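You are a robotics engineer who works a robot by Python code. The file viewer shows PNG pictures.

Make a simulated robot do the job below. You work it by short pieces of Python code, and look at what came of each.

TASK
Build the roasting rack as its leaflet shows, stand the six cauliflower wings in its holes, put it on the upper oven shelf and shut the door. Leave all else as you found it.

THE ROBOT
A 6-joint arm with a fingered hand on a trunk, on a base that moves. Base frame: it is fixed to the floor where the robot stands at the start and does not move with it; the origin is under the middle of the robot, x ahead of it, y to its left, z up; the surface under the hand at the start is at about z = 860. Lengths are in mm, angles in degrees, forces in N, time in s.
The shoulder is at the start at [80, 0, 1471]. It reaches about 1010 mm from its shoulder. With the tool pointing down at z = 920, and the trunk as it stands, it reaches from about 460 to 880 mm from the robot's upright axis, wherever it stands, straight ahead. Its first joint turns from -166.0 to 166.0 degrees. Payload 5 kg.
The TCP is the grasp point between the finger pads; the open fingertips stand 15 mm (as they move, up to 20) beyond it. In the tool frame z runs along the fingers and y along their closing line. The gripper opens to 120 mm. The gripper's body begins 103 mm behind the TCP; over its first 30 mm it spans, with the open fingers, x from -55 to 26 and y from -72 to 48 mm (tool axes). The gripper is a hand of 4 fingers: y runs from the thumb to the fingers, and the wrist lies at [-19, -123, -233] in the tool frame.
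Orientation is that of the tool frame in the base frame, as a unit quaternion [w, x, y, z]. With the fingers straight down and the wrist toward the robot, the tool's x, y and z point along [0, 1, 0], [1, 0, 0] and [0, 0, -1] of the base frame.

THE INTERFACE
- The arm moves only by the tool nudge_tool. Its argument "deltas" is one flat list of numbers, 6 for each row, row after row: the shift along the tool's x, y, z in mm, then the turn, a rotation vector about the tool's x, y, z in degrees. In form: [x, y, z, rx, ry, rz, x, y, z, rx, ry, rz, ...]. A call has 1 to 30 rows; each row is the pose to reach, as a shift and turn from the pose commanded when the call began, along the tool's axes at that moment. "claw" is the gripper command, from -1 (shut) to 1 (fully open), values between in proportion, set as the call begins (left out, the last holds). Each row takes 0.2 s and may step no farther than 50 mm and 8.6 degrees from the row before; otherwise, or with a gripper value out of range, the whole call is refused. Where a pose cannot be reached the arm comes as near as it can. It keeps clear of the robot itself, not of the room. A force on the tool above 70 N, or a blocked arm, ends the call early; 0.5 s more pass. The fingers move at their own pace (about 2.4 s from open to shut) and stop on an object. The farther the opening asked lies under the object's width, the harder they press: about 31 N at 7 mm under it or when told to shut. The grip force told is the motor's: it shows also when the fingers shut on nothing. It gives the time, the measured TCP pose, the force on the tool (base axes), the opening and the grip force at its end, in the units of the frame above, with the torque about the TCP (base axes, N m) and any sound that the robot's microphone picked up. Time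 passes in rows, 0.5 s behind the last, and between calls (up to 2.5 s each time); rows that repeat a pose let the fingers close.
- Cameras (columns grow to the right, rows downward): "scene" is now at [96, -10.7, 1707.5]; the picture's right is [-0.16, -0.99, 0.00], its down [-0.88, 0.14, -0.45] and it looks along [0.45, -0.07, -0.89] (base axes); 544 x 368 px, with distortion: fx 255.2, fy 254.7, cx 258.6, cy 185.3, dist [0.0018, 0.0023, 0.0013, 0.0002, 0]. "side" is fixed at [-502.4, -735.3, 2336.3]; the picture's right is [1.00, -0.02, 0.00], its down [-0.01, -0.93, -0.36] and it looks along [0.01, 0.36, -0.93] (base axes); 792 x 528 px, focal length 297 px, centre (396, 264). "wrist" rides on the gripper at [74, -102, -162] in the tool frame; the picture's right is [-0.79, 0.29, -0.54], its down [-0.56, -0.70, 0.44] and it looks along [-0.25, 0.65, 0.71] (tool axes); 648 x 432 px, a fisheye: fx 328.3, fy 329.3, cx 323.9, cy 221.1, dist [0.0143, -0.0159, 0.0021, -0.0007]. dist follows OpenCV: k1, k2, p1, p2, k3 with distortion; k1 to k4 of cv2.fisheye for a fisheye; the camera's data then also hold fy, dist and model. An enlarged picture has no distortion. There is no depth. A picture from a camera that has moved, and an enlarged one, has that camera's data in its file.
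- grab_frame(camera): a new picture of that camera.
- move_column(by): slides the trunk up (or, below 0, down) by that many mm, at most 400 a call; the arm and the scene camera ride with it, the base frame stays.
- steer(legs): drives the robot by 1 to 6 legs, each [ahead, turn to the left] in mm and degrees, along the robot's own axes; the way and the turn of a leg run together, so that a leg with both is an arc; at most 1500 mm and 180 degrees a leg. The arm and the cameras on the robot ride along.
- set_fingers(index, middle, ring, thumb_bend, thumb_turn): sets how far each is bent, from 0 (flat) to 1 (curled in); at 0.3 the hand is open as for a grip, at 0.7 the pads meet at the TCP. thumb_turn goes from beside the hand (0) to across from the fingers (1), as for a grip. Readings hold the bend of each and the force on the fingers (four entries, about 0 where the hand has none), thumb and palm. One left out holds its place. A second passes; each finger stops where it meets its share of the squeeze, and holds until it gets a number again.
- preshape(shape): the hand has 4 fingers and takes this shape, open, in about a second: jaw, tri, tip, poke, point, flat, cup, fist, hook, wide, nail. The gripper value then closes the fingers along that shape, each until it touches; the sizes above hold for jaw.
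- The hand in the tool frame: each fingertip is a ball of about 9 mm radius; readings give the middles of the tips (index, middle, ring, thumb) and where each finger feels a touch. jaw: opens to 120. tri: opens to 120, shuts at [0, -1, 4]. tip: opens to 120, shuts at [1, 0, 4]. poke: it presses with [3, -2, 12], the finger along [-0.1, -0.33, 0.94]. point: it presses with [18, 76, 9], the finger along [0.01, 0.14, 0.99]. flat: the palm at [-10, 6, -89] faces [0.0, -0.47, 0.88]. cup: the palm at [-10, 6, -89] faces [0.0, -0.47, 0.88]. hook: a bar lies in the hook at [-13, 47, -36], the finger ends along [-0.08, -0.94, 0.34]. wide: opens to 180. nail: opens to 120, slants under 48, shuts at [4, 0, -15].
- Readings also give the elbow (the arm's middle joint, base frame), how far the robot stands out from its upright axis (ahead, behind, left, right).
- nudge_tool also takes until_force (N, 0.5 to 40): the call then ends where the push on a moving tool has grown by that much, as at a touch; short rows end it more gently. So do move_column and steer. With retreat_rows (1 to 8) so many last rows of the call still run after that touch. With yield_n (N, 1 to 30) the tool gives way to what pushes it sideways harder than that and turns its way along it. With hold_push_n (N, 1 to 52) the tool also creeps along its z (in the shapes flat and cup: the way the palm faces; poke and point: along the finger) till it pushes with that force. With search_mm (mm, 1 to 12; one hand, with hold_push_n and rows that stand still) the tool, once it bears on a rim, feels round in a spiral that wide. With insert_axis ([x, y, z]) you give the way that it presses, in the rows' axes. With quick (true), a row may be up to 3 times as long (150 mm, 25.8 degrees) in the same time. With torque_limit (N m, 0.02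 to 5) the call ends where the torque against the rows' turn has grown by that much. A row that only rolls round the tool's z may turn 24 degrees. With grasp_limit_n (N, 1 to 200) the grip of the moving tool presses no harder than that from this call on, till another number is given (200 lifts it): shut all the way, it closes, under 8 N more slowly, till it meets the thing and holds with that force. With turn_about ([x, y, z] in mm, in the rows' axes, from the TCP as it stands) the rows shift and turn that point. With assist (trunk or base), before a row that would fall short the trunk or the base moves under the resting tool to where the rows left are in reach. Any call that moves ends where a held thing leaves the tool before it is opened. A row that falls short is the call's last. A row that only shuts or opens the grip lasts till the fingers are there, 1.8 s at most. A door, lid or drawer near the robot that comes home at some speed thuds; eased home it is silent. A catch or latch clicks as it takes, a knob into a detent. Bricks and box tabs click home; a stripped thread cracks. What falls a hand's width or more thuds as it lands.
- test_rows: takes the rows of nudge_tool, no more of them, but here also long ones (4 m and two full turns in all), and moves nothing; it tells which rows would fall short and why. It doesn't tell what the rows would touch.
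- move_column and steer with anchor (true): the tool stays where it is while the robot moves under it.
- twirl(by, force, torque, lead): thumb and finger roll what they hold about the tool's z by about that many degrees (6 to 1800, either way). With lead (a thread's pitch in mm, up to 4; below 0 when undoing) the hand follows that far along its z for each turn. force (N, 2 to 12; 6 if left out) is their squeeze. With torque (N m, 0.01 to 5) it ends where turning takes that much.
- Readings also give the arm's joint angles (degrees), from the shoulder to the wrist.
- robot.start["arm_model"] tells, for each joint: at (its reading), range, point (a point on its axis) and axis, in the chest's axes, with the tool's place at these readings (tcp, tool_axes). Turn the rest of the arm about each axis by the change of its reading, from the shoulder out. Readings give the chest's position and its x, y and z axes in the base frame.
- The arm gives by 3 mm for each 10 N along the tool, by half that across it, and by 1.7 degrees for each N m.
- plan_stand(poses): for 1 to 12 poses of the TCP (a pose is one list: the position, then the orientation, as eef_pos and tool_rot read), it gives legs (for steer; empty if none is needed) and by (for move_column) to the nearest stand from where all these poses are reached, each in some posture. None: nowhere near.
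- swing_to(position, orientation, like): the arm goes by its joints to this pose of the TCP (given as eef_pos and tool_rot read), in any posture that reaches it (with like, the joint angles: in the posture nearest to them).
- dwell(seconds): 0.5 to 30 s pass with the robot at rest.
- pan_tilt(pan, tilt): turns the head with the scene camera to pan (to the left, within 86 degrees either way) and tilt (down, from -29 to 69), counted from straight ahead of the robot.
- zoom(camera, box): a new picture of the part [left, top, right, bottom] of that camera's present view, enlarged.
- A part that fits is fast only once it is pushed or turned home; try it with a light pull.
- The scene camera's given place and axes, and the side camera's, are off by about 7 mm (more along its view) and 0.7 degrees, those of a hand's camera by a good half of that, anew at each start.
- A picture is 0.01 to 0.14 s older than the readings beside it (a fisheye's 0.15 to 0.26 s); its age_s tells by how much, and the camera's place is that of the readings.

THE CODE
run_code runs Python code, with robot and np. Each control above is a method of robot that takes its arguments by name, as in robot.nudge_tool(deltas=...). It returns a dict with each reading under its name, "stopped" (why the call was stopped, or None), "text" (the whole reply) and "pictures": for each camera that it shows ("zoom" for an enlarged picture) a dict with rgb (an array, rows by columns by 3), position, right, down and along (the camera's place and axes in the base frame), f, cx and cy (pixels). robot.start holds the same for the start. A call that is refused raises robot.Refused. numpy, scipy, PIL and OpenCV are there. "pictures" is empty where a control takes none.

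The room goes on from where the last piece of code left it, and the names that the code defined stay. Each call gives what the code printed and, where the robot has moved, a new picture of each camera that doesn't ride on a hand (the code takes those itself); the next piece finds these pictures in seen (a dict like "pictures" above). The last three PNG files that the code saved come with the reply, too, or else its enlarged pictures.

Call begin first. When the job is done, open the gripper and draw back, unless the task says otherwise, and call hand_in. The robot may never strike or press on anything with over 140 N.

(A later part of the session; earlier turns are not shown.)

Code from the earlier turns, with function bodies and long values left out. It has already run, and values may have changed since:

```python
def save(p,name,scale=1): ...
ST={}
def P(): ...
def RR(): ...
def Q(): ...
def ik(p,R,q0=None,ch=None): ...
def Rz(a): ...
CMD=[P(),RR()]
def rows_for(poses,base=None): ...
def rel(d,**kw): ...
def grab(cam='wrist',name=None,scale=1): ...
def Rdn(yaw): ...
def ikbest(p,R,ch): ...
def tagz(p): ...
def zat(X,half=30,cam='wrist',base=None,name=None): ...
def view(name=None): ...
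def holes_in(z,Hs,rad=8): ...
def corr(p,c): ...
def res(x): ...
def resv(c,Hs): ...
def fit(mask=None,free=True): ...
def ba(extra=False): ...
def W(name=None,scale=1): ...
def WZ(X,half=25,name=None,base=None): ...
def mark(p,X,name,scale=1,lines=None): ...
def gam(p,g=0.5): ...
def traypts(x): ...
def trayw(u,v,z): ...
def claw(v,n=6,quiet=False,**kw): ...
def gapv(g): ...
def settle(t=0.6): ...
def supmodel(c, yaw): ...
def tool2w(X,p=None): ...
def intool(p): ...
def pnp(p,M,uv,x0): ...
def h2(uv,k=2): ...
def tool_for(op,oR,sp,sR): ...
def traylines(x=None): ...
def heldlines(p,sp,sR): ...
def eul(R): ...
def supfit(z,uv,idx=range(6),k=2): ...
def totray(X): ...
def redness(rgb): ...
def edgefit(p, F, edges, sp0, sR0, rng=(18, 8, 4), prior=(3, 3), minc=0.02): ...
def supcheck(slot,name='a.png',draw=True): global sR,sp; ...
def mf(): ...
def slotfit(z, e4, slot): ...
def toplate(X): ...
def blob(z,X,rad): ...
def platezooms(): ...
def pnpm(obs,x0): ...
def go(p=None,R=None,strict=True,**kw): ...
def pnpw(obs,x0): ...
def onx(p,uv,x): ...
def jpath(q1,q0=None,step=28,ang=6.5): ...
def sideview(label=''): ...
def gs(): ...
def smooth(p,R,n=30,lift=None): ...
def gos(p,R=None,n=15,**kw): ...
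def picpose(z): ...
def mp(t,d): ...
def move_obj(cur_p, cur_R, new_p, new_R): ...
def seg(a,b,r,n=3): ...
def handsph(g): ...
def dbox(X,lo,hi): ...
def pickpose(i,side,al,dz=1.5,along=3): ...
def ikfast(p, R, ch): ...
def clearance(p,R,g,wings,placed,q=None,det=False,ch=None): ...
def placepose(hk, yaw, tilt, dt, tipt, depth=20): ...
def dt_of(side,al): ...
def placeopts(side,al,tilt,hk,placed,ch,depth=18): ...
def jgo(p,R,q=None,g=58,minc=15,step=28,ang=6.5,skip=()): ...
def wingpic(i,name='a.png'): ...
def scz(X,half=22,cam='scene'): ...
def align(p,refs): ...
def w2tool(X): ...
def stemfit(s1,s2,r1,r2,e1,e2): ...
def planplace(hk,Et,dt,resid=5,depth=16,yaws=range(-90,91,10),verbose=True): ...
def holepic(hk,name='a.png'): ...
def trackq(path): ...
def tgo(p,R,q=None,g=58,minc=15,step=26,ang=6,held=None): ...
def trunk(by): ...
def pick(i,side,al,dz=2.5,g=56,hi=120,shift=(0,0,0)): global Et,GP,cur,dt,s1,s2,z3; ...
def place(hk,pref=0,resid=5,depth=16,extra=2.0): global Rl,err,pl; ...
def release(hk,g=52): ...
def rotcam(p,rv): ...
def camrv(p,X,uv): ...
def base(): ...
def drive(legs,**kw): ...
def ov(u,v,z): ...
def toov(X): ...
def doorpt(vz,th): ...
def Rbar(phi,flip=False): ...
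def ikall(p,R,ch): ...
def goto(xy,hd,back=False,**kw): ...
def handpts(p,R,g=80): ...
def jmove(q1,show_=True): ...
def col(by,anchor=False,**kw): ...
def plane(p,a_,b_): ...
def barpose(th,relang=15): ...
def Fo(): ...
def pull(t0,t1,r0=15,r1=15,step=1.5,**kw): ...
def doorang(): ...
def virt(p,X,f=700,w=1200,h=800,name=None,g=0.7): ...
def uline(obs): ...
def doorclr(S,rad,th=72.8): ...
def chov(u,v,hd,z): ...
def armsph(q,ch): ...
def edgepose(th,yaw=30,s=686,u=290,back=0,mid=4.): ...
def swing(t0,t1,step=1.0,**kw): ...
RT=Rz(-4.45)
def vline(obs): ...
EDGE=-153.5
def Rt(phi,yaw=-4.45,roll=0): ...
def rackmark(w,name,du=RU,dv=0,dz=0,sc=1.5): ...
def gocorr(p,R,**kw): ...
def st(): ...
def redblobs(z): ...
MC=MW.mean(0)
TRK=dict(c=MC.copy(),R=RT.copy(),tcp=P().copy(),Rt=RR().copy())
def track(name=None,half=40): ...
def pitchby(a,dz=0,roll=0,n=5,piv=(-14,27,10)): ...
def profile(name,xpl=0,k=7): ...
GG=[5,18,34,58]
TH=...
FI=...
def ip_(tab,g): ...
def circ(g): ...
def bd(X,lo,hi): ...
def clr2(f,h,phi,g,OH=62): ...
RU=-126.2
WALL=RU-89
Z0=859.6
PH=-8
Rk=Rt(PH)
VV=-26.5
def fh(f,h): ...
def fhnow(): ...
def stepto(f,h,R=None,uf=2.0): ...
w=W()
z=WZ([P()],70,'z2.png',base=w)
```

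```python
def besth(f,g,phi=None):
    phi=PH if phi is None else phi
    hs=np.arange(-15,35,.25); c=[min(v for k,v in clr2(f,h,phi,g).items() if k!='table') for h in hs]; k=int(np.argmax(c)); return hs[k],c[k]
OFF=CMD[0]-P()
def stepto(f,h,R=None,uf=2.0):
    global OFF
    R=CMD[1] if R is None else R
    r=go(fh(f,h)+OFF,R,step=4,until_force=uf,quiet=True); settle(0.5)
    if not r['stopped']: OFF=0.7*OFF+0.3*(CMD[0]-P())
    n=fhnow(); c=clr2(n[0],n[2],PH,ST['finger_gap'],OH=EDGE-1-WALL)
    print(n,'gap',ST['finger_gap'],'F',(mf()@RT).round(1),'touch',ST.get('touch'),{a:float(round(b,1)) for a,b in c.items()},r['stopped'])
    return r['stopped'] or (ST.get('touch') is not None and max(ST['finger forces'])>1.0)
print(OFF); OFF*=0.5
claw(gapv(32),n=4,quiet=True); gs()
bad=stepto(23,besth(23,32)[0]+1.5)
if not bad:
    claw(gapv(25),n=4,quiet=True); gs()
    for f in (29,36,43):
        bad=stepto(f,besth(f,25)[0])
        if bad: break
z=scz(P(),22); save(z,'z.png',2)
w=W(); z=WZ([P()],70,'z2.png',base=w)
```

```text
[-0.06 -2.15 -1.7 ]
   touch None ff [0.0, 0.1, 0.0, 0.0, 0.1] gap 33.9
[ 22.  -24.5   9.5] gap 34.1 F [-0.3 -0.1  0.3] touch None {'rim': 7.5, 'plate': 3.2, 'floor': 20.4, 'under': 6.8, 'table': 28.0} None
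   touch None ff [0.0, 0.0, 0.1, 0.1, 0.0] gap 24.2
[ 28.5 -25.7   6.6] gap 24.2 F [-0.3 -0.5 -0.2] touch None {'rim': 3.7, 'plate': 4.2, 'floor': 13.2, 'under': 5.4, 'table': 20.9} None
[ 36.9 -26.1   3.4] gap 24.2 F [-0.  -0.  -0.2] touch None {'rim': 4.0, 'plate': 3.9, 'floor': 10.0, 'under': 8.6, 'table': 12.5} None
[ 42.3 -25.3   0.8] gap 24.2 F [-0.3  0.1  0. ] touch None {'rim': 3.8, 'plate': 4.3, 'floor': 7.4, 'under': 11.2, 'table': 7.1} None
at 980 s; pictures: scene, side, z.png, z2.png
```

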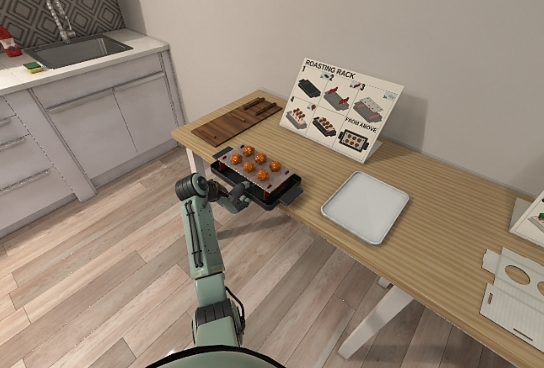

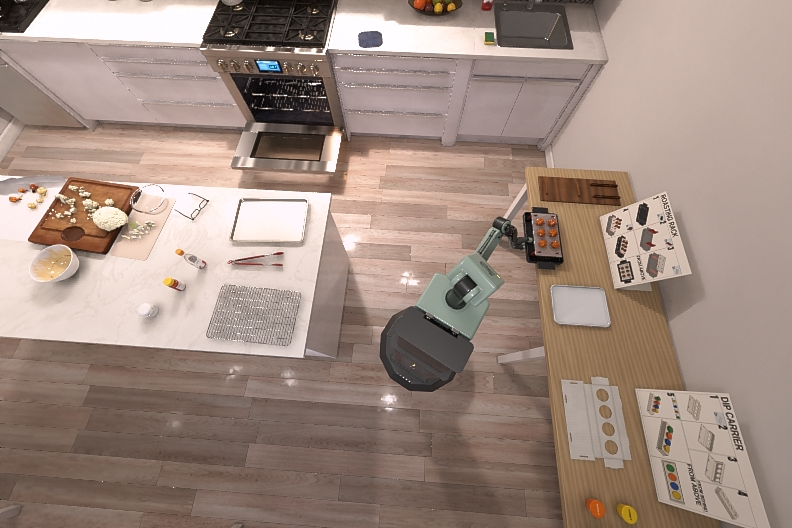

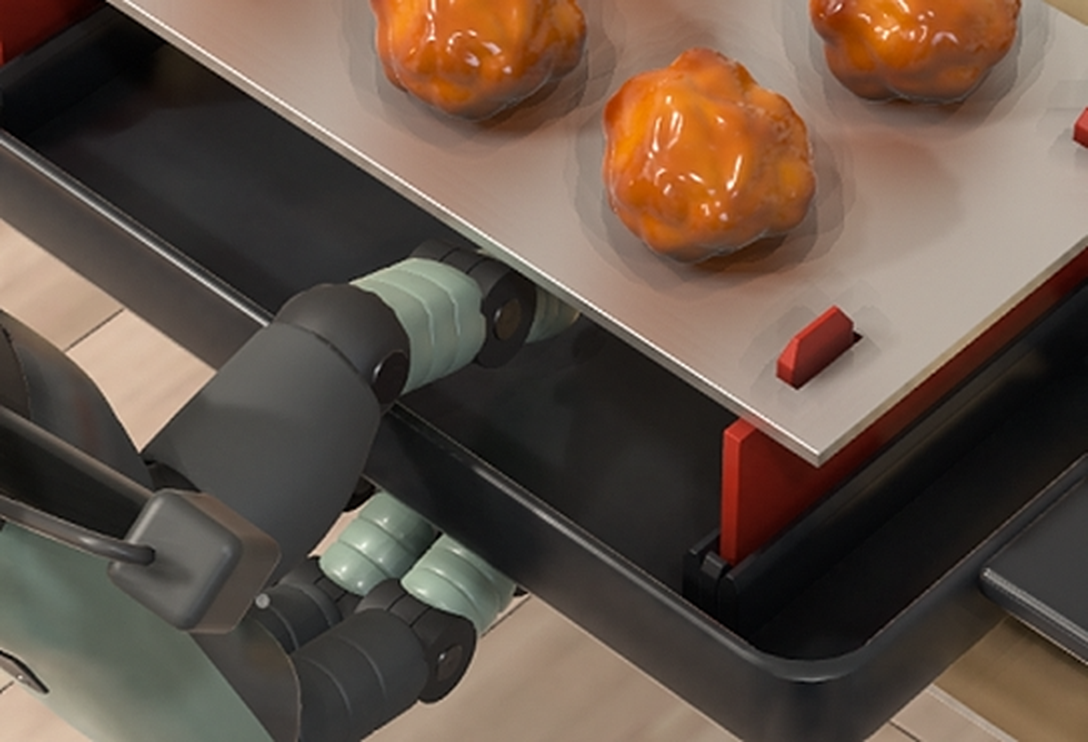

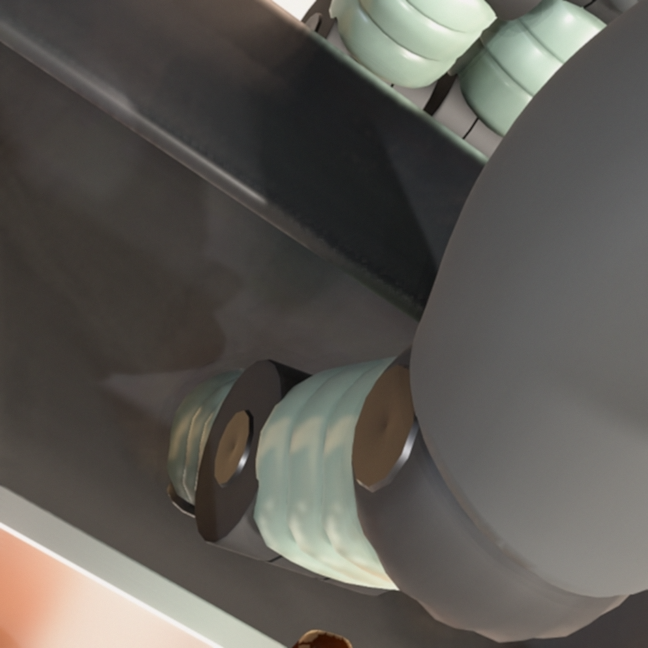

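```python
stepto(44,3.3)
claw(gapv(14),n=4,quiet=True); gs()
stepto(45,3.3)
claw(-1,n=7,quiet=True,grasp_limit_n=8); st(); 
TRK.update(c=MC+RT@np.array([2.3,0.7,0.5]),R=RT.copy(),tcp=P().copy(),Rt=RR().copy()); track('z.png')
```

```text
[ 44.1 -27.    4.9] gap 24.2 F [0.  0.1 0.4] touch None {'rim': 8.3, 'plate': -0.2, 'floor': 11.5, 'under': 7.1, 'table': 5.3} None
   touch None ff [0.0, 0.0, 0.0, 0.0, 0.0] gap 14.7
[ 44.1 -27.    4.9] gap 14.3 F [-0.1 -0.2 -0.1] touch None {'rim': 4.5, 'plate': 3.9, 'floor': 6.9, 'under': 2.8, 'table': 4.7} None
t 986.5 tcp [-170.27  -26.78  861.4 ] F [ 1.23 -0.37  0.49] T [-0.09  0.26  0.  ] ori [0.13 0.21 0.7 ]
   touch [[7.1, 2.1, 2.3], [-13.3, 1.7, 3.0], [-35.9, 1.5, -0.5], [2.4, -21.5, -45.4]] ff [3.6, 2.6, 1.2, 0.0, 7.9] gap 4.5
   tips [[7.0, 8.4, 4.3], [-13.2, 8.9, 3.8], [-35.9, 10.1, 0.3], [0.4, -10.5, 3.5]] grip 8.0
   rack: shift [ 1.39 -0.82  2.57] far-edge-up 0.6 left-up -0.3 yaw -5.2 err 0.6 in tool [-29.13 -68.93  28.85]
at 987 s; pictures: scene, side, z.png
```

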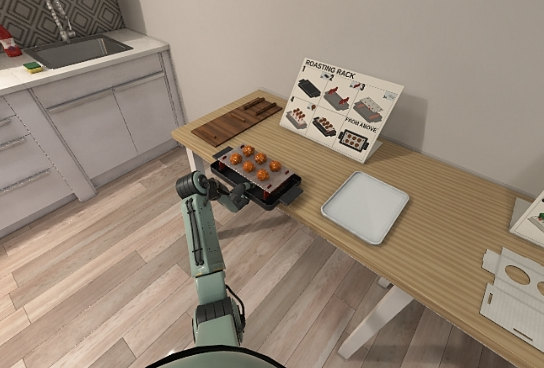

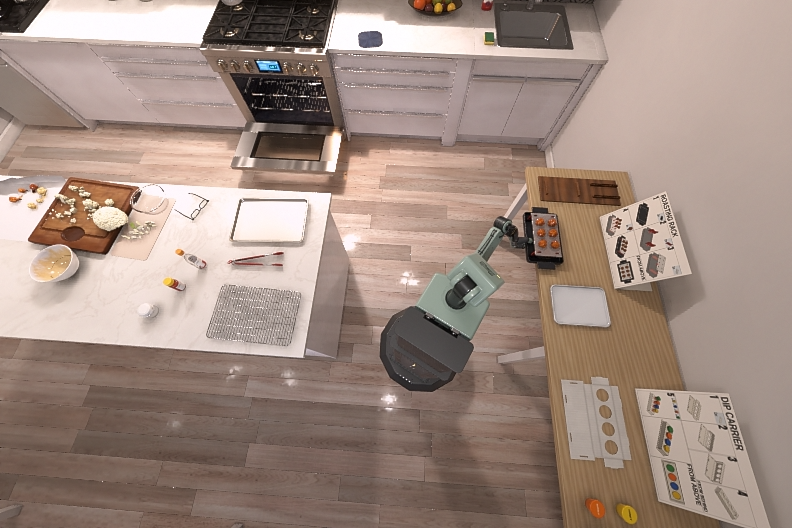

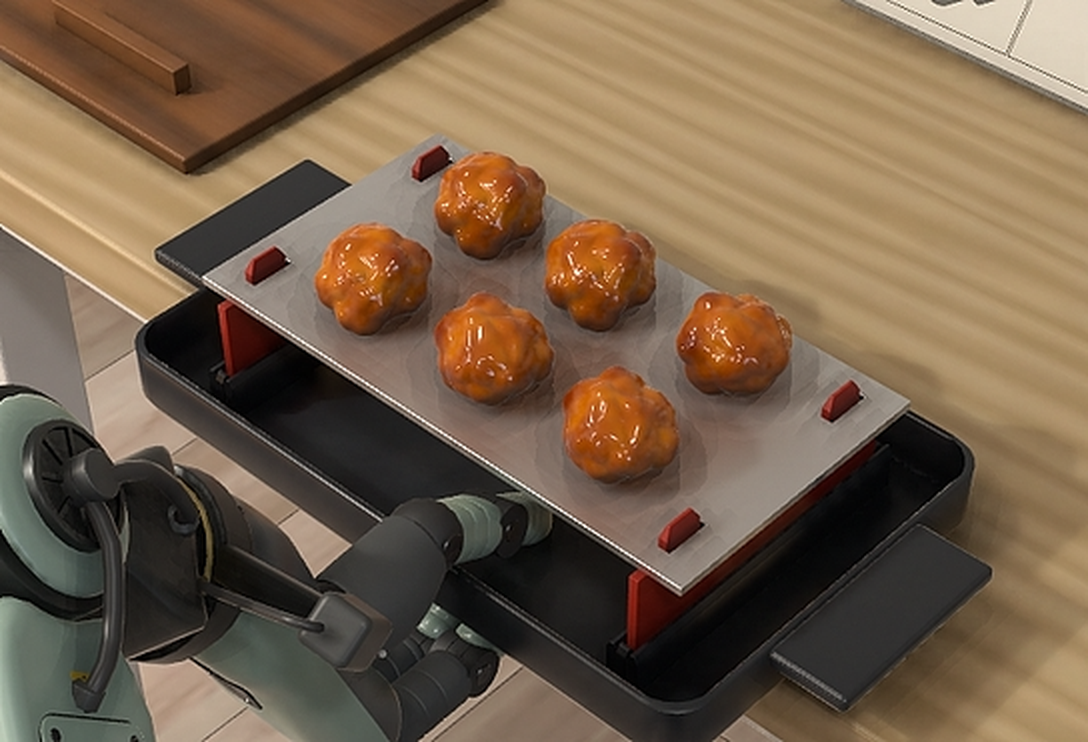

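```python
claw(-1,n=5,quiet=True,grasp_limit_n=200); st(); track()
for i in range(4):
    gos(CMD[0]+[0,0,3.],n=4,quiet=True); st(); track('z.png')
```

```text
t 988.3 tcp [-169.53  -27.32  861.7 ] F [ 4.82 -1.2   1.81] T [-0.19  0.43 -0.03] ori [-0.18  0.48  0.56]
   touch [[4.0, 2.2, 3.7], [-14.8, 1.4, 3.4], [-34.5, 2.3, -1.8], [-0.6, -2.1, 3.0]] ff [15.2, 9.3, 3.6, 0.1, 30.1] gap 3.7
   tips [[3.5, 7.4, 3.9], [-15.0, 7.3, 5.2], [-34.1, 8.9, 1.0], [-0.6, -9.0, 1.9]] grip 30.7
   rack: shift [1.81 0.05 1.24] far-edge-up -0.0 left-up -0.2 yaw -4.9 err 0.0 in tool [-30.31 -67.55  28.37]
t 990.2 tcp [-169.32  -24.9   863.2 ] F [-0.63  0.86 -8.01] T [-0.07  0.32  0.14] ori [-0.13  0.55  0.38]
   touch [[12.0, 2.2, 4.3], [-12.2, 2.5, 3.3], [-36.2, 2.3, -0.9], [-0.2, -1.6, 3.7]] ff [18.7, 11.4, 5.1, 0.0, 27.9] gap 3.4
   tips [[11.2, 8.2, 3.5], [-13.0, 8.8, 4.3], [-36.6, 8.9, -0.2], [-0.3, -8.4, 1.3]] grip 31.4
   rack: shift [ 1.25 -0.75  2.48] far-edge-up 0.6 left-up -0.2 yaw -5.2 err 0.5 in tool [-27.25 -67.17  27.45]
t 992.1 tcp [-169.8   -26.44  864.4 ] F [ -0.12   0.4  -14.07] T [-0.45  0.34 -0.03] ori [-0.5   0.65  0.17]
   touch [[2.8, 3.5, 2.9], [-15.3, 2.5, 3.4], [-36.5, 3.9, -0.9], [-1.9, -0.9, 2.8]] ff [18.2, 15.1, 5.9, 0.0, 25.7] gap 4.1
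   tips [[2.9, 8.7, 4.3], [-14.5, 8.3, 4.3], [-36.0, 9.7, 0.1], [-0.6, -7.2, 0.8]] grip 31.2
   rack: shift [1.92 0.46 2.87] far-edge-up -0.5 left-up -0.2 yaw -5.3 err 0.1 in tool [-29.74 -66.77  28.48]
t 993.8 tcp [-167.86  -26.79  867.3 ] F [ -0.8   -0.09 -15.11] T [-0.27  0.56  0.09] ori [-0.45  0.94  0.23]
   touch [[8.1, 2.6, 4.6], [-15.2, 3.3, 3.9], [-36.4, 3.5, -0.3], [0.1, -1.4, 2.5]] ff [18.0, 14.6, 6.4, 0.0, 24.6] gap 3.5
   tips [[8.3, 9.2, 3.9], [-14.5, 8.3, 4.3], [-36.0, 9.7, 0.1], [0.4, -8.6, 2.0]] grip 31.1
   rack: shift [ 3.41 -1.09  4.49] far-edge-up -0.9 left-up -0.2 yaw -5.4 err 0.8 in tool [-28.57 -65.56  27.93]
t 995.6 tcp [-169.28  -26.6   869.5 ] F [ -0.58   0.16 -16.59] T [-0.31  0.7   0.02] ori [-0.46  1.17  0.23]
   touch [[7.6, 2.9, 3.6], [-14.2, 3.4, 3.5], [-35.4, 4.5, -1.1], [-0.1, -0.9, 1.8]] ff [18.9, 15.6, 6.8, 0.0, 26.2] gap 4.1
   tips [[8.3, 9.2, 3.9], [-14.0, 8.6, 4.1], [-36.0, 9.7, 0.1], [-0.2, -8.4, 0.8]] grip 30.7
   rack: shift [ 3.26 -2.46  6.71] far-edge-up -2.2 left-up -0.4 yaw -5.6 err 0.2 in tool [-27.   -65.88  28.92]
at 996 s; pictures: scene, side, z.png
```

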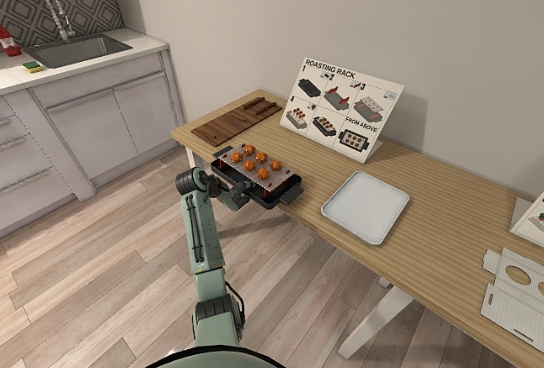

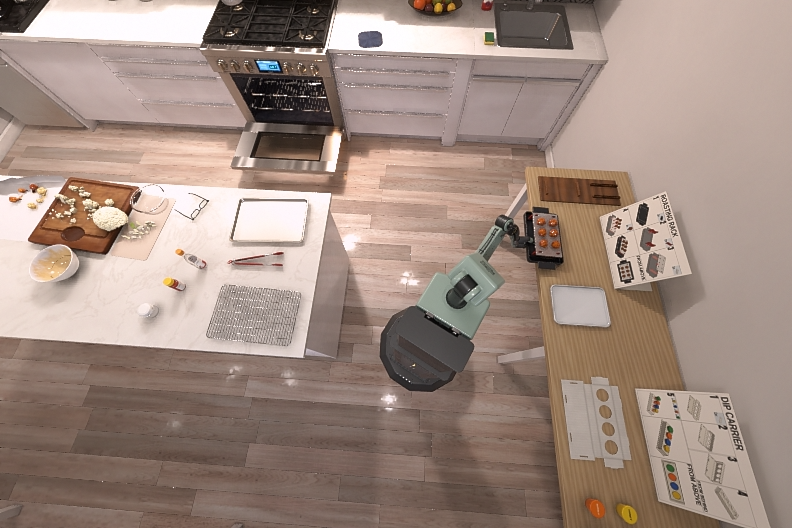

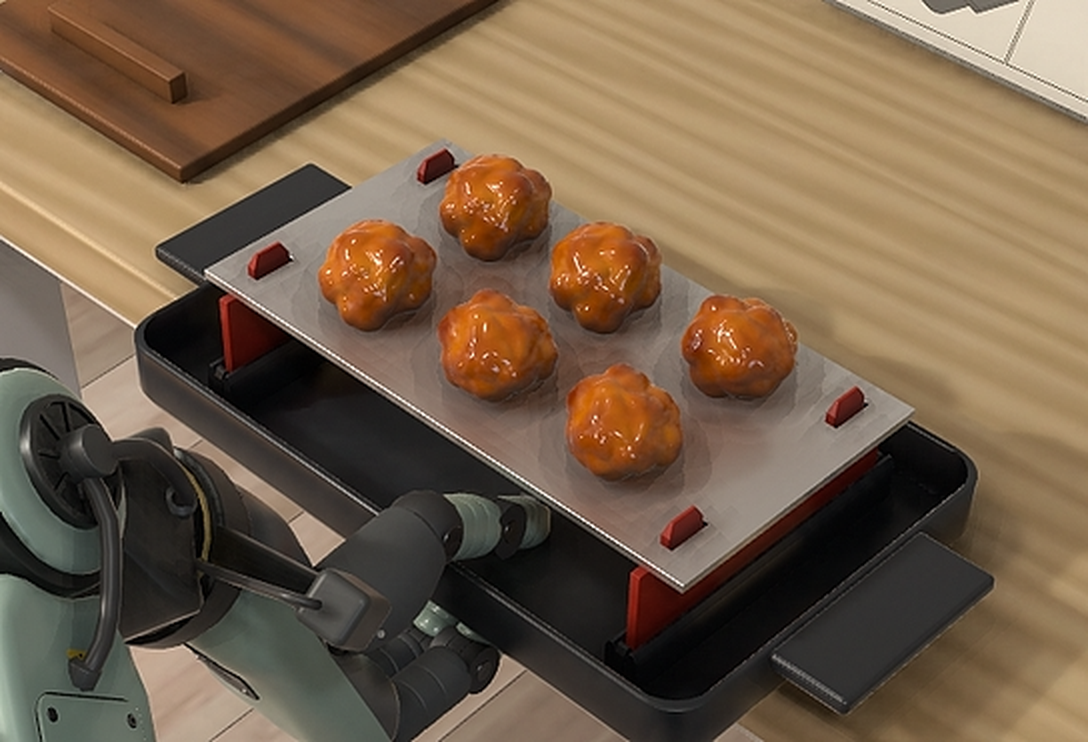

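```python
pitchby(2.5,dz=2,piv=(0,0,0),n=6); st(); track()
gos(CMD[0]+[0,0,5.],n=5,quiet=True); st(); track('z.png')
settle(4); st(); track('z.png')
```

```text
t 997.7 tcp [-170.4   -26.39  870.5 ] F [  0.04   0.39 -17.21] T [-0.38  0.76  0.04] ori [-0.89  1.52  0.3 ]
   touch [[8.2, 2.5, 3.5], [-11.5, 3.5, 2.8], [-35.0, 4.8, -0.9], [2.3, -1.8, 2.0]] ff [17.3, 17.4, 8.4, 0.1, 27.7] gap 4.6
   tips [[8.3, 9.2, 3.9], [-12.9, 9.1, 4.0], [-35.0, 11.0, -0.1], [-0.1, -7.2, 2.2]] grip 30.7
   rack: shift [0.11 0.33 8.9 ] far-edge-up 0.0 left-up -2.7 yaw -5.3 err 0.3 in tool [-29.06 -65.93  29.22]
t 1000.1 tcp [-168.43  -25.93  880.3 ] F [  0.07   0.18 -17.3 ] T [-0.53  0.8   0.  ] ori [-0.16  0.17  0.16]
   touch [[7.9, 3.4, 3.9], [-14.6, 3.6, 3.7], [-35.3, 5.4, -0.7], [-0.2, -1.0, 2.0]] ff [17.5, 18.3, 8.4, 0.0, 28.2] gap 3.9
   tips [[8.3, 9.2, 3.9], [-15.0, 9.1, 3.9], [-35.0, 11.0, -0.1], [0.4, -8.6, 0.8]] grip 31.0
   rack: shift [-1.01  3.28 16.44] far-edge-up 1.4 left-up -3.0 yaw -4.0 err 0.2 in tool [-32.45 -62.29  27.88]
t 1005.2 tcp [-168.33  -25.93  879.9 ] F [  0.4   -0.19 -17.56] T [-0.56  0.75  0.02] ori [0.03 0.01 0.32]
   touch [[7.6, 3.7, 3.5], [-15.5, 3.8, 2.6], [-35.6, 5.9, -1.6], [0.8, -1.0, 2.2]] ff [17.7, 18.7, 7.6, 0.0, 28.1] gap 4.6
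   tips [[8.3, 9.2, 3.9], [-14.5, 8.8, 4.5], [-35.3, 11.6, 0.7], [-1.7, -7.7, 1.3]] grip 30.7
   rack: shift [ 0.19  4.26 15.75] far-edge-up 1.3 left-up -2.8 yaw -3.9 err 0.1 in tool [-33.51 -61.93  29.28]
at 1005 s; pictures: scene, side, z.png
```

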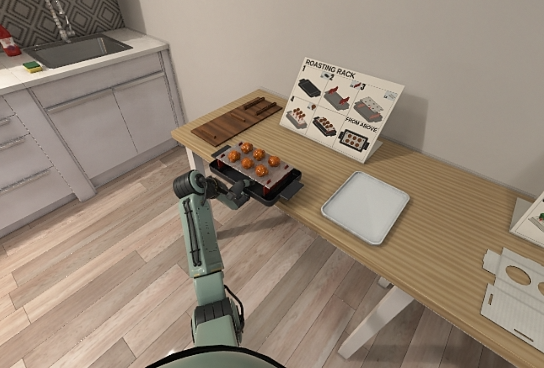

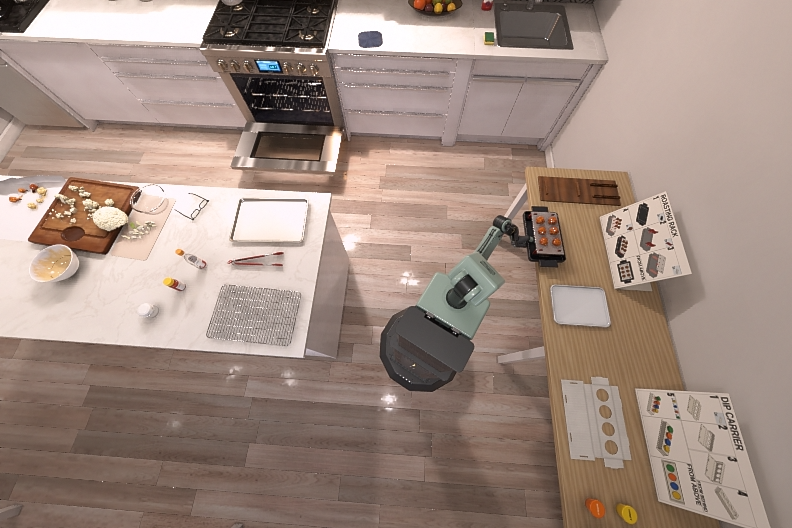

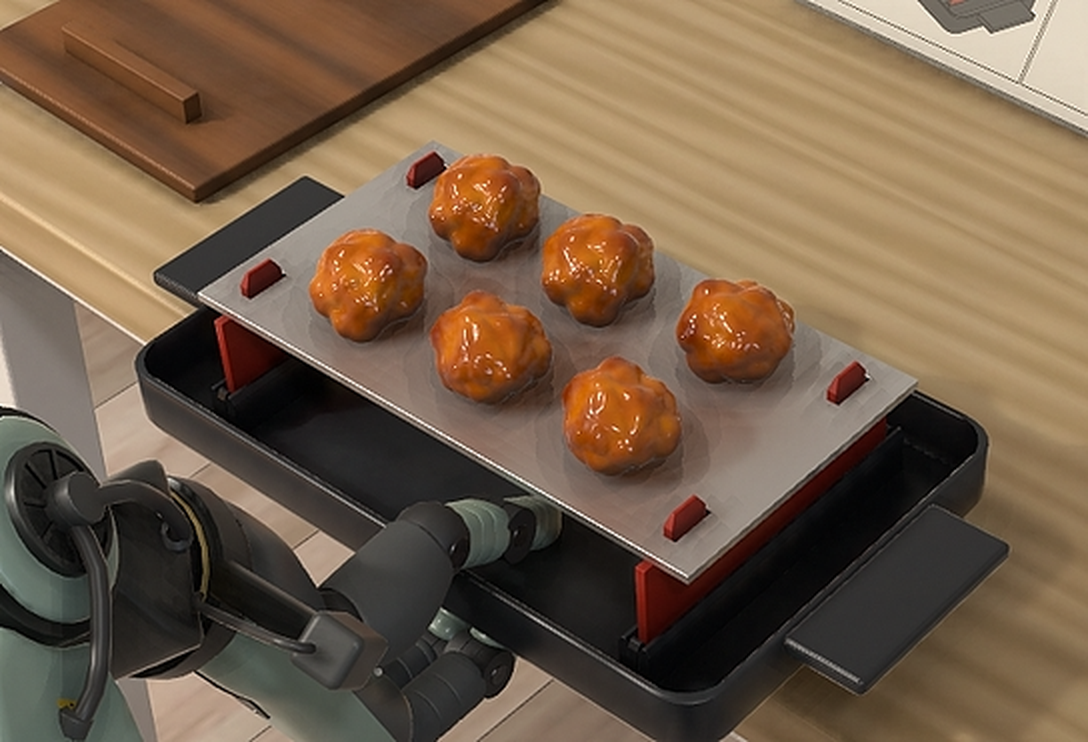

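```python
pitchby(-0.5,roll=2.8,piv=(-28,0,30),n=6); st(); track()
wa=W(); 
for i in range(3):
    settle(8); st(); track('z.png')
wb=W(); print(np.abs(wa['rgb'].astype(int)-wb['rgb']).mean()); save(np.vstack([wa['rgb'],wb['rgb']]),'w.png',1.3)
```

```text
t 1008.1 tcp [-169.09  -26.49  881.  ] F [ -0.13  -0.18 -17.22] T [-0.52  0.76  0.  ] ori [0.02 0.02 0.14]
   touch [[5.4, 2.5, 3.8], [-16.0, 4.0, 3.8], [-36.4, 5.1, -0.6], [-0.8, -1.0, 2.4]] ff [19.3, 18.2, 6.7, 0.1, 28.6] gap 4.9
   tips [[6.3, 8.0, 4.2], [-15.3, 9.9, 2.9], [-35.3, 11.6, 0.7], [-1.7, -7.7, 1.3]] grip 31.2
   rack: shift [-1.44 -0.36 19.45] far-edge-up 0.9 left-up -0.1 yaw -4.1 err 0.0 in tool [-32.53 -63.17  27.62]
t 1016.9 tcp [-169.08  -26.59  881.3 ] F [  0.31   0.22 -16.58] T [-0.44  0.76 -0.01] ori [ 0.08 -0.04  0.19]
   touch [[8.3, 3.9, 2.6], [-8.4, 5.3, 3.1], [-37.4, 8.7, -1.6], [0.3, -1.0, 2.1]] ff [19.7, 16.7, 8.9, 0.0, 28.6] gap 6.7
   tips [[8.0, 8.4, 3.9], [-6.3, 10.7, 4.3], [-36.3, 14.4, -0.4], [-1.7, -6.8, 0.6]] grip 31.1
   rack: shift [-27.62 -22.23  36.45] far-edge-up -0.3 left-up -1.5 yaw -2.4 err 2.8 in tool [-11.73 -78.06  -0.23]
t 1025.6 tcp [-169.09  -26.49  881.1 ] F [  0.04  -0.01 -17.4 ] T [-0.58  0.71  0.03] ori [-0.15 -0.05  0.2 ]
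   touch [[6.3, 2.0, 2.4], [-19.3, 5.2, 4.1], [-37.3, 10.8, -2.2], [0.4, -1.7, 1.6]] ff [18.0, 21.4, 5.6, 0.1, 28.9] gap 5.1
   tips [[6.9, 8.3, 4.4], [-17.5, 10.7, 3.7], [-35.9, 14.1, -0.2], [-1.2, -8.0, 1.0]] grip 31.4
   rack: shift [-18.36  -1.22  23.28] far-edge-up 10.8 left-up -3.4 yaw -0.2 err 8.3 in tool [-31.69 -65.22  10.5 ]
t 1034.2 tcp [-169.12  -26.19  880.9 ] F [ -0.64   0.   -15.96] T [-0.41  0.71  0.01] ori [ 0.19 -0.14  0.06]
   touch [[5.7, 2.3, 3.7], [-15.5, 5.7, 3.7], [-36.7, 8.4, -0.5], [0.2, -0.6, 2.7]] ff [19.9, 18.0, 4.0, 0.0, 27.0] gap 5.6
   tips [[6.9, 8.3, 4.4], [-13.5, 10.9, 3.5], [-35.7, 16.0, -0.7], [-0.9, -8.2, 1.6]] grip 30.9
   rack: shift [-16.76  -0.04  21.37] far-edge-up 10.4 left-up -3.2 yaw 0.1 err 8.1 in tool [-32.89 -63.43  12.36]
13.563289466163695
at 1034 s; pictures: scene, side, z.png, w.png
```

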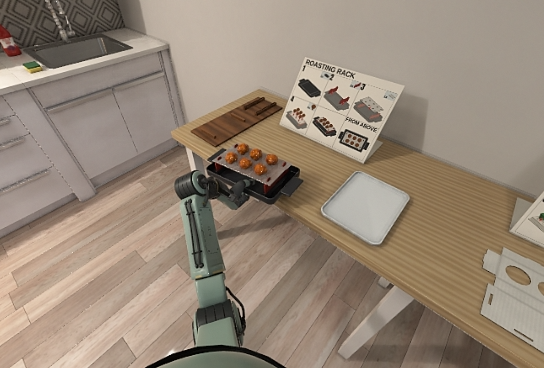

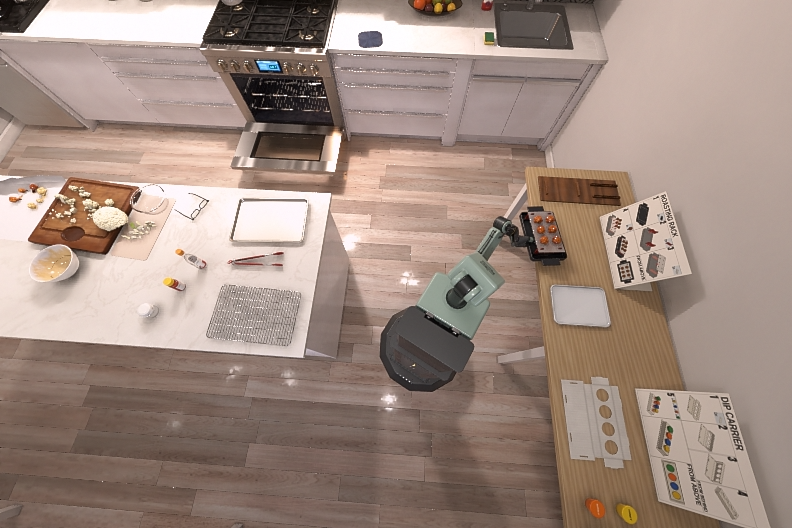

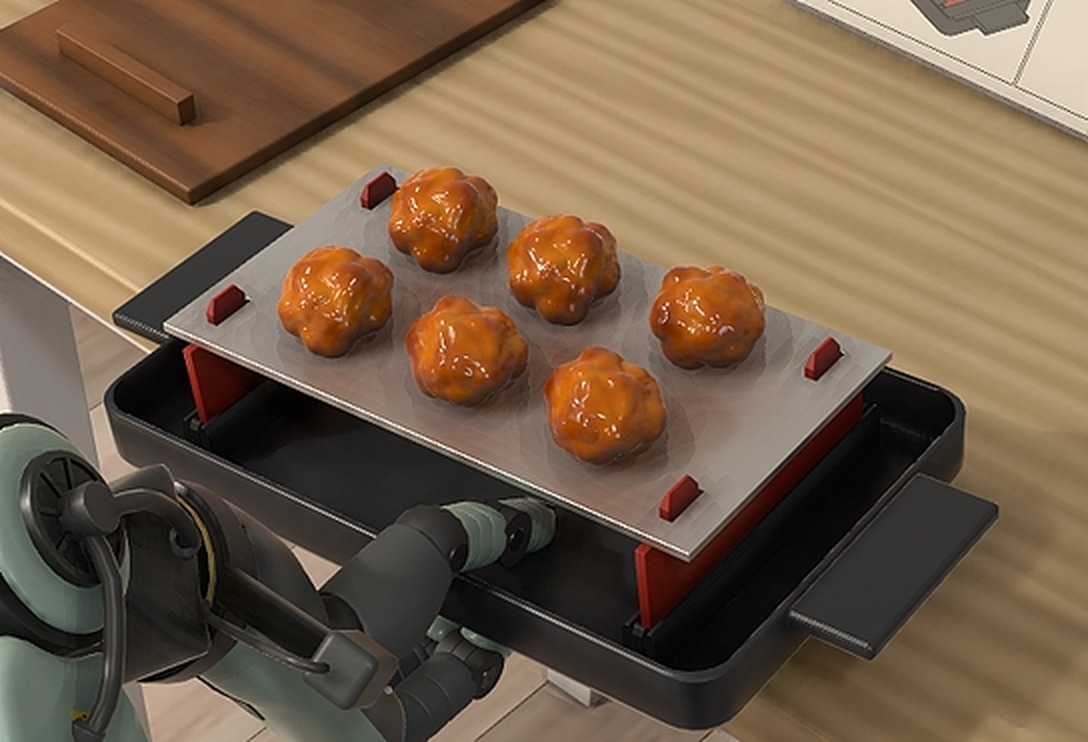

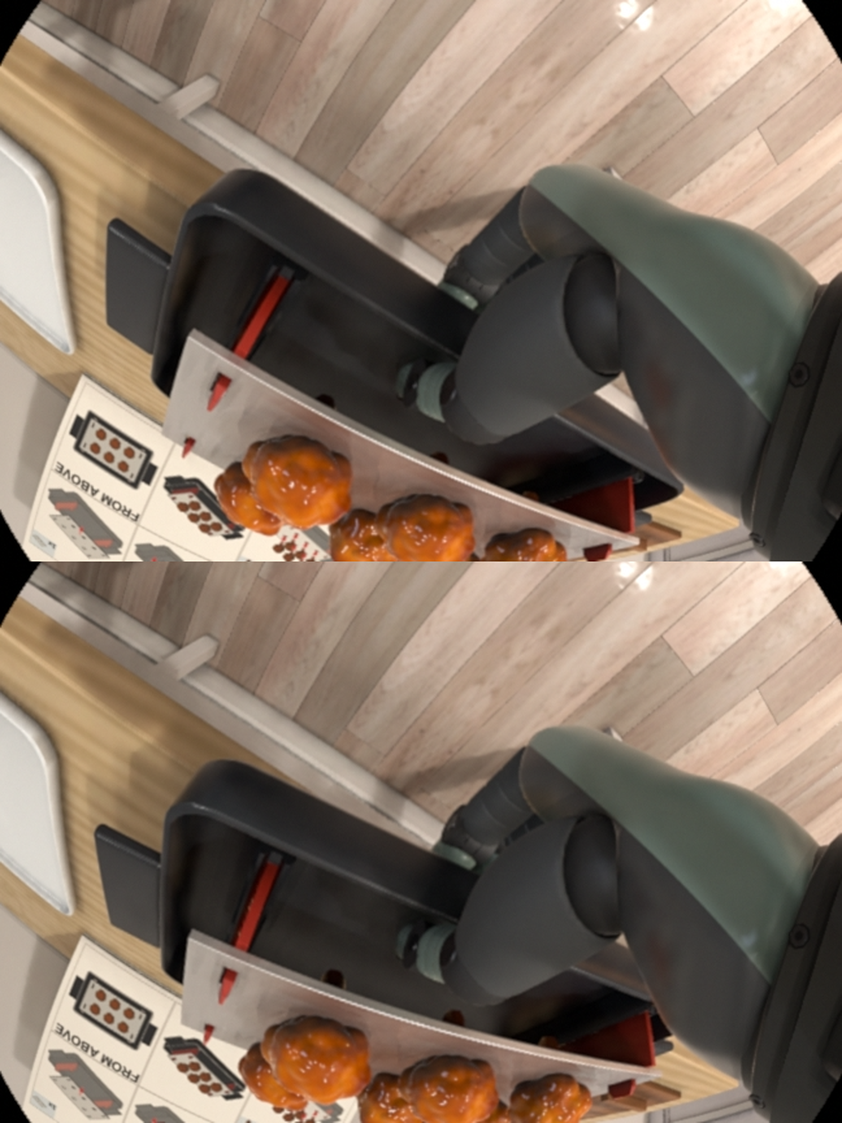

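```python
tg=fh(45.5,4.0)
gos(tg,Rt(-7.5),n=14,quiet=True); st()
TRK.update(c=MC+RT@np.array([2.3,2,0.5]),R=Rz(-1.5),tcp=P().copy(),Rt=RR().copy()); track()
claw(-1,n=3,quiet=True,grasp_limit_n=8); st(); track('z.png')
```

```text
t 1037.7 tcp [-169.48  -25.31  866.5 ] F [ -0.26  -0.29 -14.11] T [0.01 0.37 0.11] ori [ 0.6  -0.08  0.45]
   touch [[8.9, 3.3, 3.7], [-12.9, 4.2, 3.4], [-35.8, 4.8, -2.3], [0.4, 0.0, 1.9]] ff [22.2, 13.9, 1.2, 0.0, 23.9] gap 5.1
   tips [[8.8, 9.1, 3.9], [-13.5, 10.3, 3.5], [-34.7, 12.5, -1.2], [0.6, -7.3, 0.6]] grip 31.3
   rack: shift [-2.92  5.95  3.04] far-edge-up 0.2 left-up -0.3 yaw 0.2 err 0.7 in tool [-35.12 -62.97  25.3 ]
t 1039.4 tcp [-168.38  -25.33  865.9 ] F [ -0.02  -0.46 -13.14] T [-0.1   0.16  0.04] ori [ 0.49 -0.31  0.34]
   touch [[7.8, 4.8, 3.7], [-14.3, 5.1, 3.7], [-36.5, 5.5, -0.9], [2.8, -19.6, -47.7]] ff [7.1, 6.5, 1.4, 0.0, 2.8] gap 5.3
   tips [[7.4, 11.0, 4.5], [-14.2, 11.6, 4.7], [-35.7, 13.5, -0.1], [0.7, -9.5, 2.1]] grip 8.3
   rack: shift [-1.4   6.68  2.78] far-edge-up -0.0 left-up -0.1 yaw 0.3 err 0.7 in tool [-35.81 -63.31  25.86]
at 1039 s; pictures: scene, side, z.png
```

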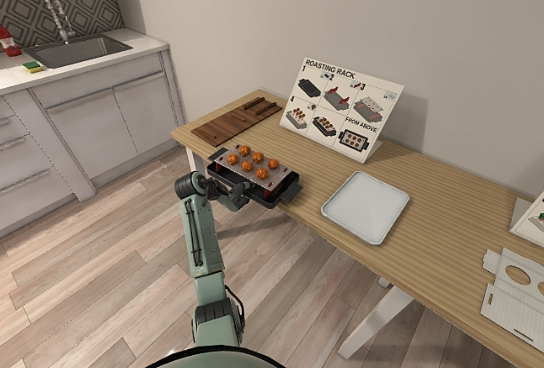

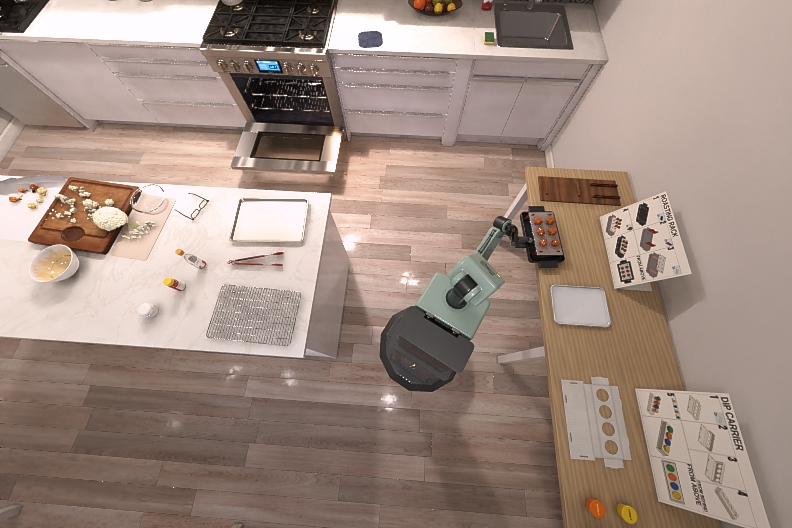

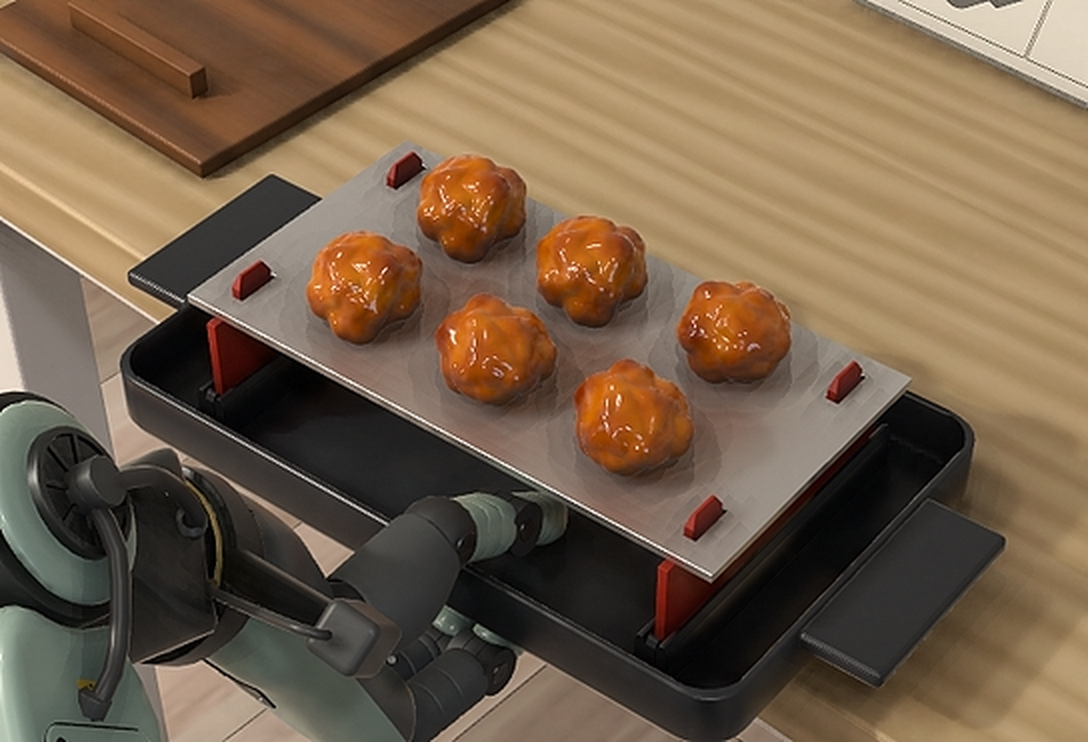

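```python
gos(CMD[0]+[0,0,-4.5],n=5,quiet=True); st()
claw(-1,n=3,quiet=True,grasp_limit_n=14); 
pv=P()+RR()@np.array([-25,0,40.]); dR=Rz(-6)
gos(pv+dR@(CMD[0]-pv)+RT@np.array([1.,0,0]),dR@CMD[1],n=10,quiet=True); st(); track('z.png'); print(fhnow())
```

```text
t 1041.3 tcp [-170.43  -24.78  863.9 ] F [ 0.47  0.87 -6.18] T [-0.05  0.17  0.01] ori [ 0.62 -0.42  0.56]
   touch [[8.5, 3.0, 3.1], [-13.7, 2.7, 4.0], [-35.7, 4.2, -1.0], [2.0, -20.9, -48.1]] ff [5.1, 5.2, 0.5, 0.1, 5.1] gap 4.4
   tips [[8.2, 10.8, 3.8], [-14.2, 10.1, 4.7], [-35.7, 12.3, 0.2], [0.4, -9.9, 2.0]] grip 7.7
t 1044.8 tcp [-173.49  -21.51  862.3 ] F [ 0.12 -3.1  -6.67] T [-0.02  0.28  0.12] ori [ 0.45 -0.43  0.7 ]
   touch [[7.5, 2.2, 2.9], [-14.9, 1.7, 2.2], [-35.0, 3.0, -0.8], [-0.1, -2.3, 3.7]] ff [8.3, 7.9, 0.8, 0.0, 10.8] gap 4.3
   tips [[8.1, 7.7, 4.4], [-13.1, 9.3, 4.0], [-35.1, 11.0, 1.2], [-0.1, -10.1, 2.2]] grip 13.9
   rack: shift [-5.69  8.19  2.14] far-edge-up 0.5 left-up -0.2 yaw -1.0 err 0.6 in tool [-36.74 -65.88  22.99]
[ 41.7 -21.5   2.7]
at 1045 s; pictures: scene, side, z.png
```

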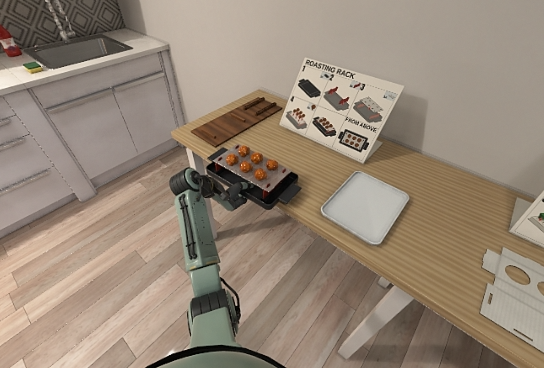

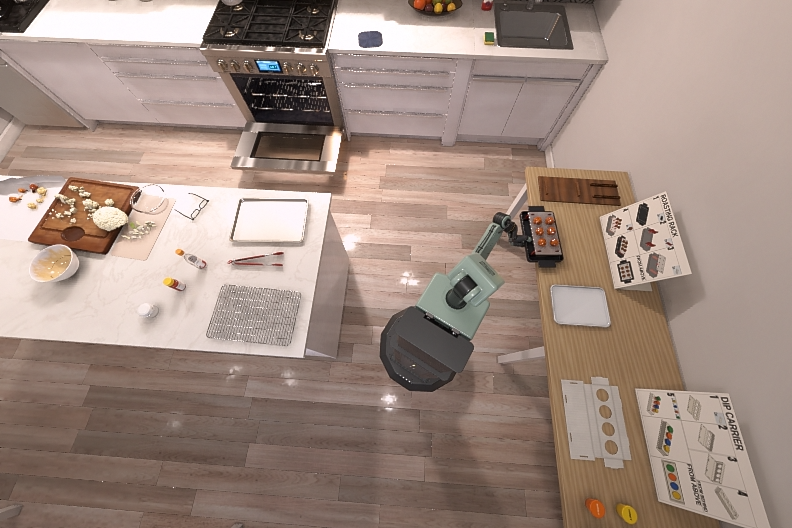

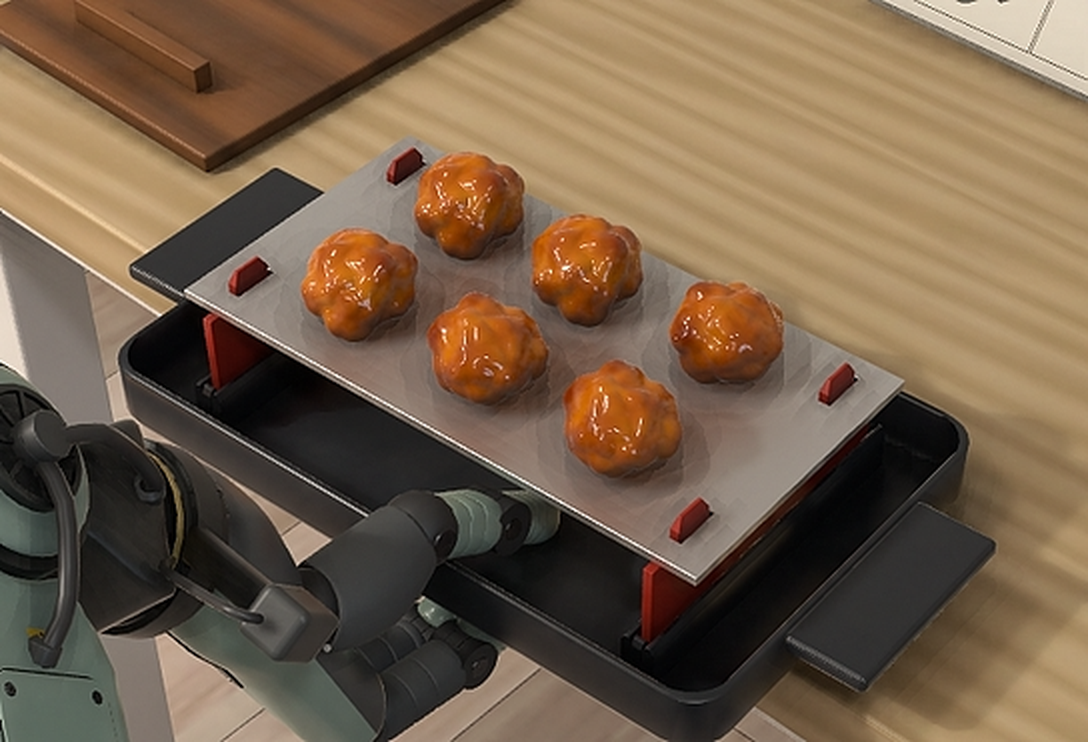

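```python
claw(gapv(13),n=4,quiet=True); st(); track()
ry=np.degrees(np.arctan2(TRK['R'][1,0],TRK['R'][0,0])); c=TRK['c'].copy()
Rk2=Rt(-7.5,yaw=ry); A=Rz(ry)
# TCP so that tracker centre is at tool x=-15.5 and TCP u=-170.5
lat=A[:,1]; fw=A[:,0]
t0=c-lat*15.5; s=(totray(t0)[0]+170.8)/(fw@RT[:,0]); tg=t0-fw*s; tg[2]=Z0+3.6
print('fwd dist',s,totray(tg))
go(tg+(CMD[0]-P())*0.5,Rk2,step=4,ang=1.5,until_force=3,quiet=True); st(); 
TRK.update(tcp=P().copy(),Rt=RR().copy()); track('z.png')
```

```text
t 1048.4 tcp [-171.65  -21.97  861.3 ] F [ 0.2  -0.26 -0.18] T [-0.01  0.02 -0.01] ori [ 0.26 -0.25  0.43]
   touch None ff [0.0, 0.0, 0.0, 0.0, 0.0] gap 12.5
   tips [[7.9, 14.8, 5.2], [-15.0, 15.3, 3.5], [-35.1, 16.2, 0.8], [-1.8, -16.8, 3.3]] grip 0.0
   rack: shift [-6.23  7.67  2.84] far-edge-up 0.6 left-up -0.3 yaw -1.0 err 0.6 in tool [-36.38 -67.44  20.05]
fwd dist 31.927972163596174 [-170.8    -6.21  863.2 ]
t 1050.8 tcp [-170.28   -4.81  862.9 ] F [ 0.12 -0.13  0.17] T [ 0.02  0.02 -0.04] ori [ 0.19 -0.03  0.45]
   touch None ff [0.1, 0.1, 0.0, 0.0, 0.1] gap 12.5
   tips [[7.9, 14.8, 5.2], [-15.0, 15.3, 3.5], [-35.1, 16.2, 0.8], [-1.8, -16.8, 3.3]] grip 0.1
   rack: shift [-4.18  9.69  0.14] far-edge-up 0.1 left-up 0.0 yaw -0.7 err 0.1 in tool [-15.96 -64.04  25.53]
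at 1051 s; pictures: scene, side, z.png
```

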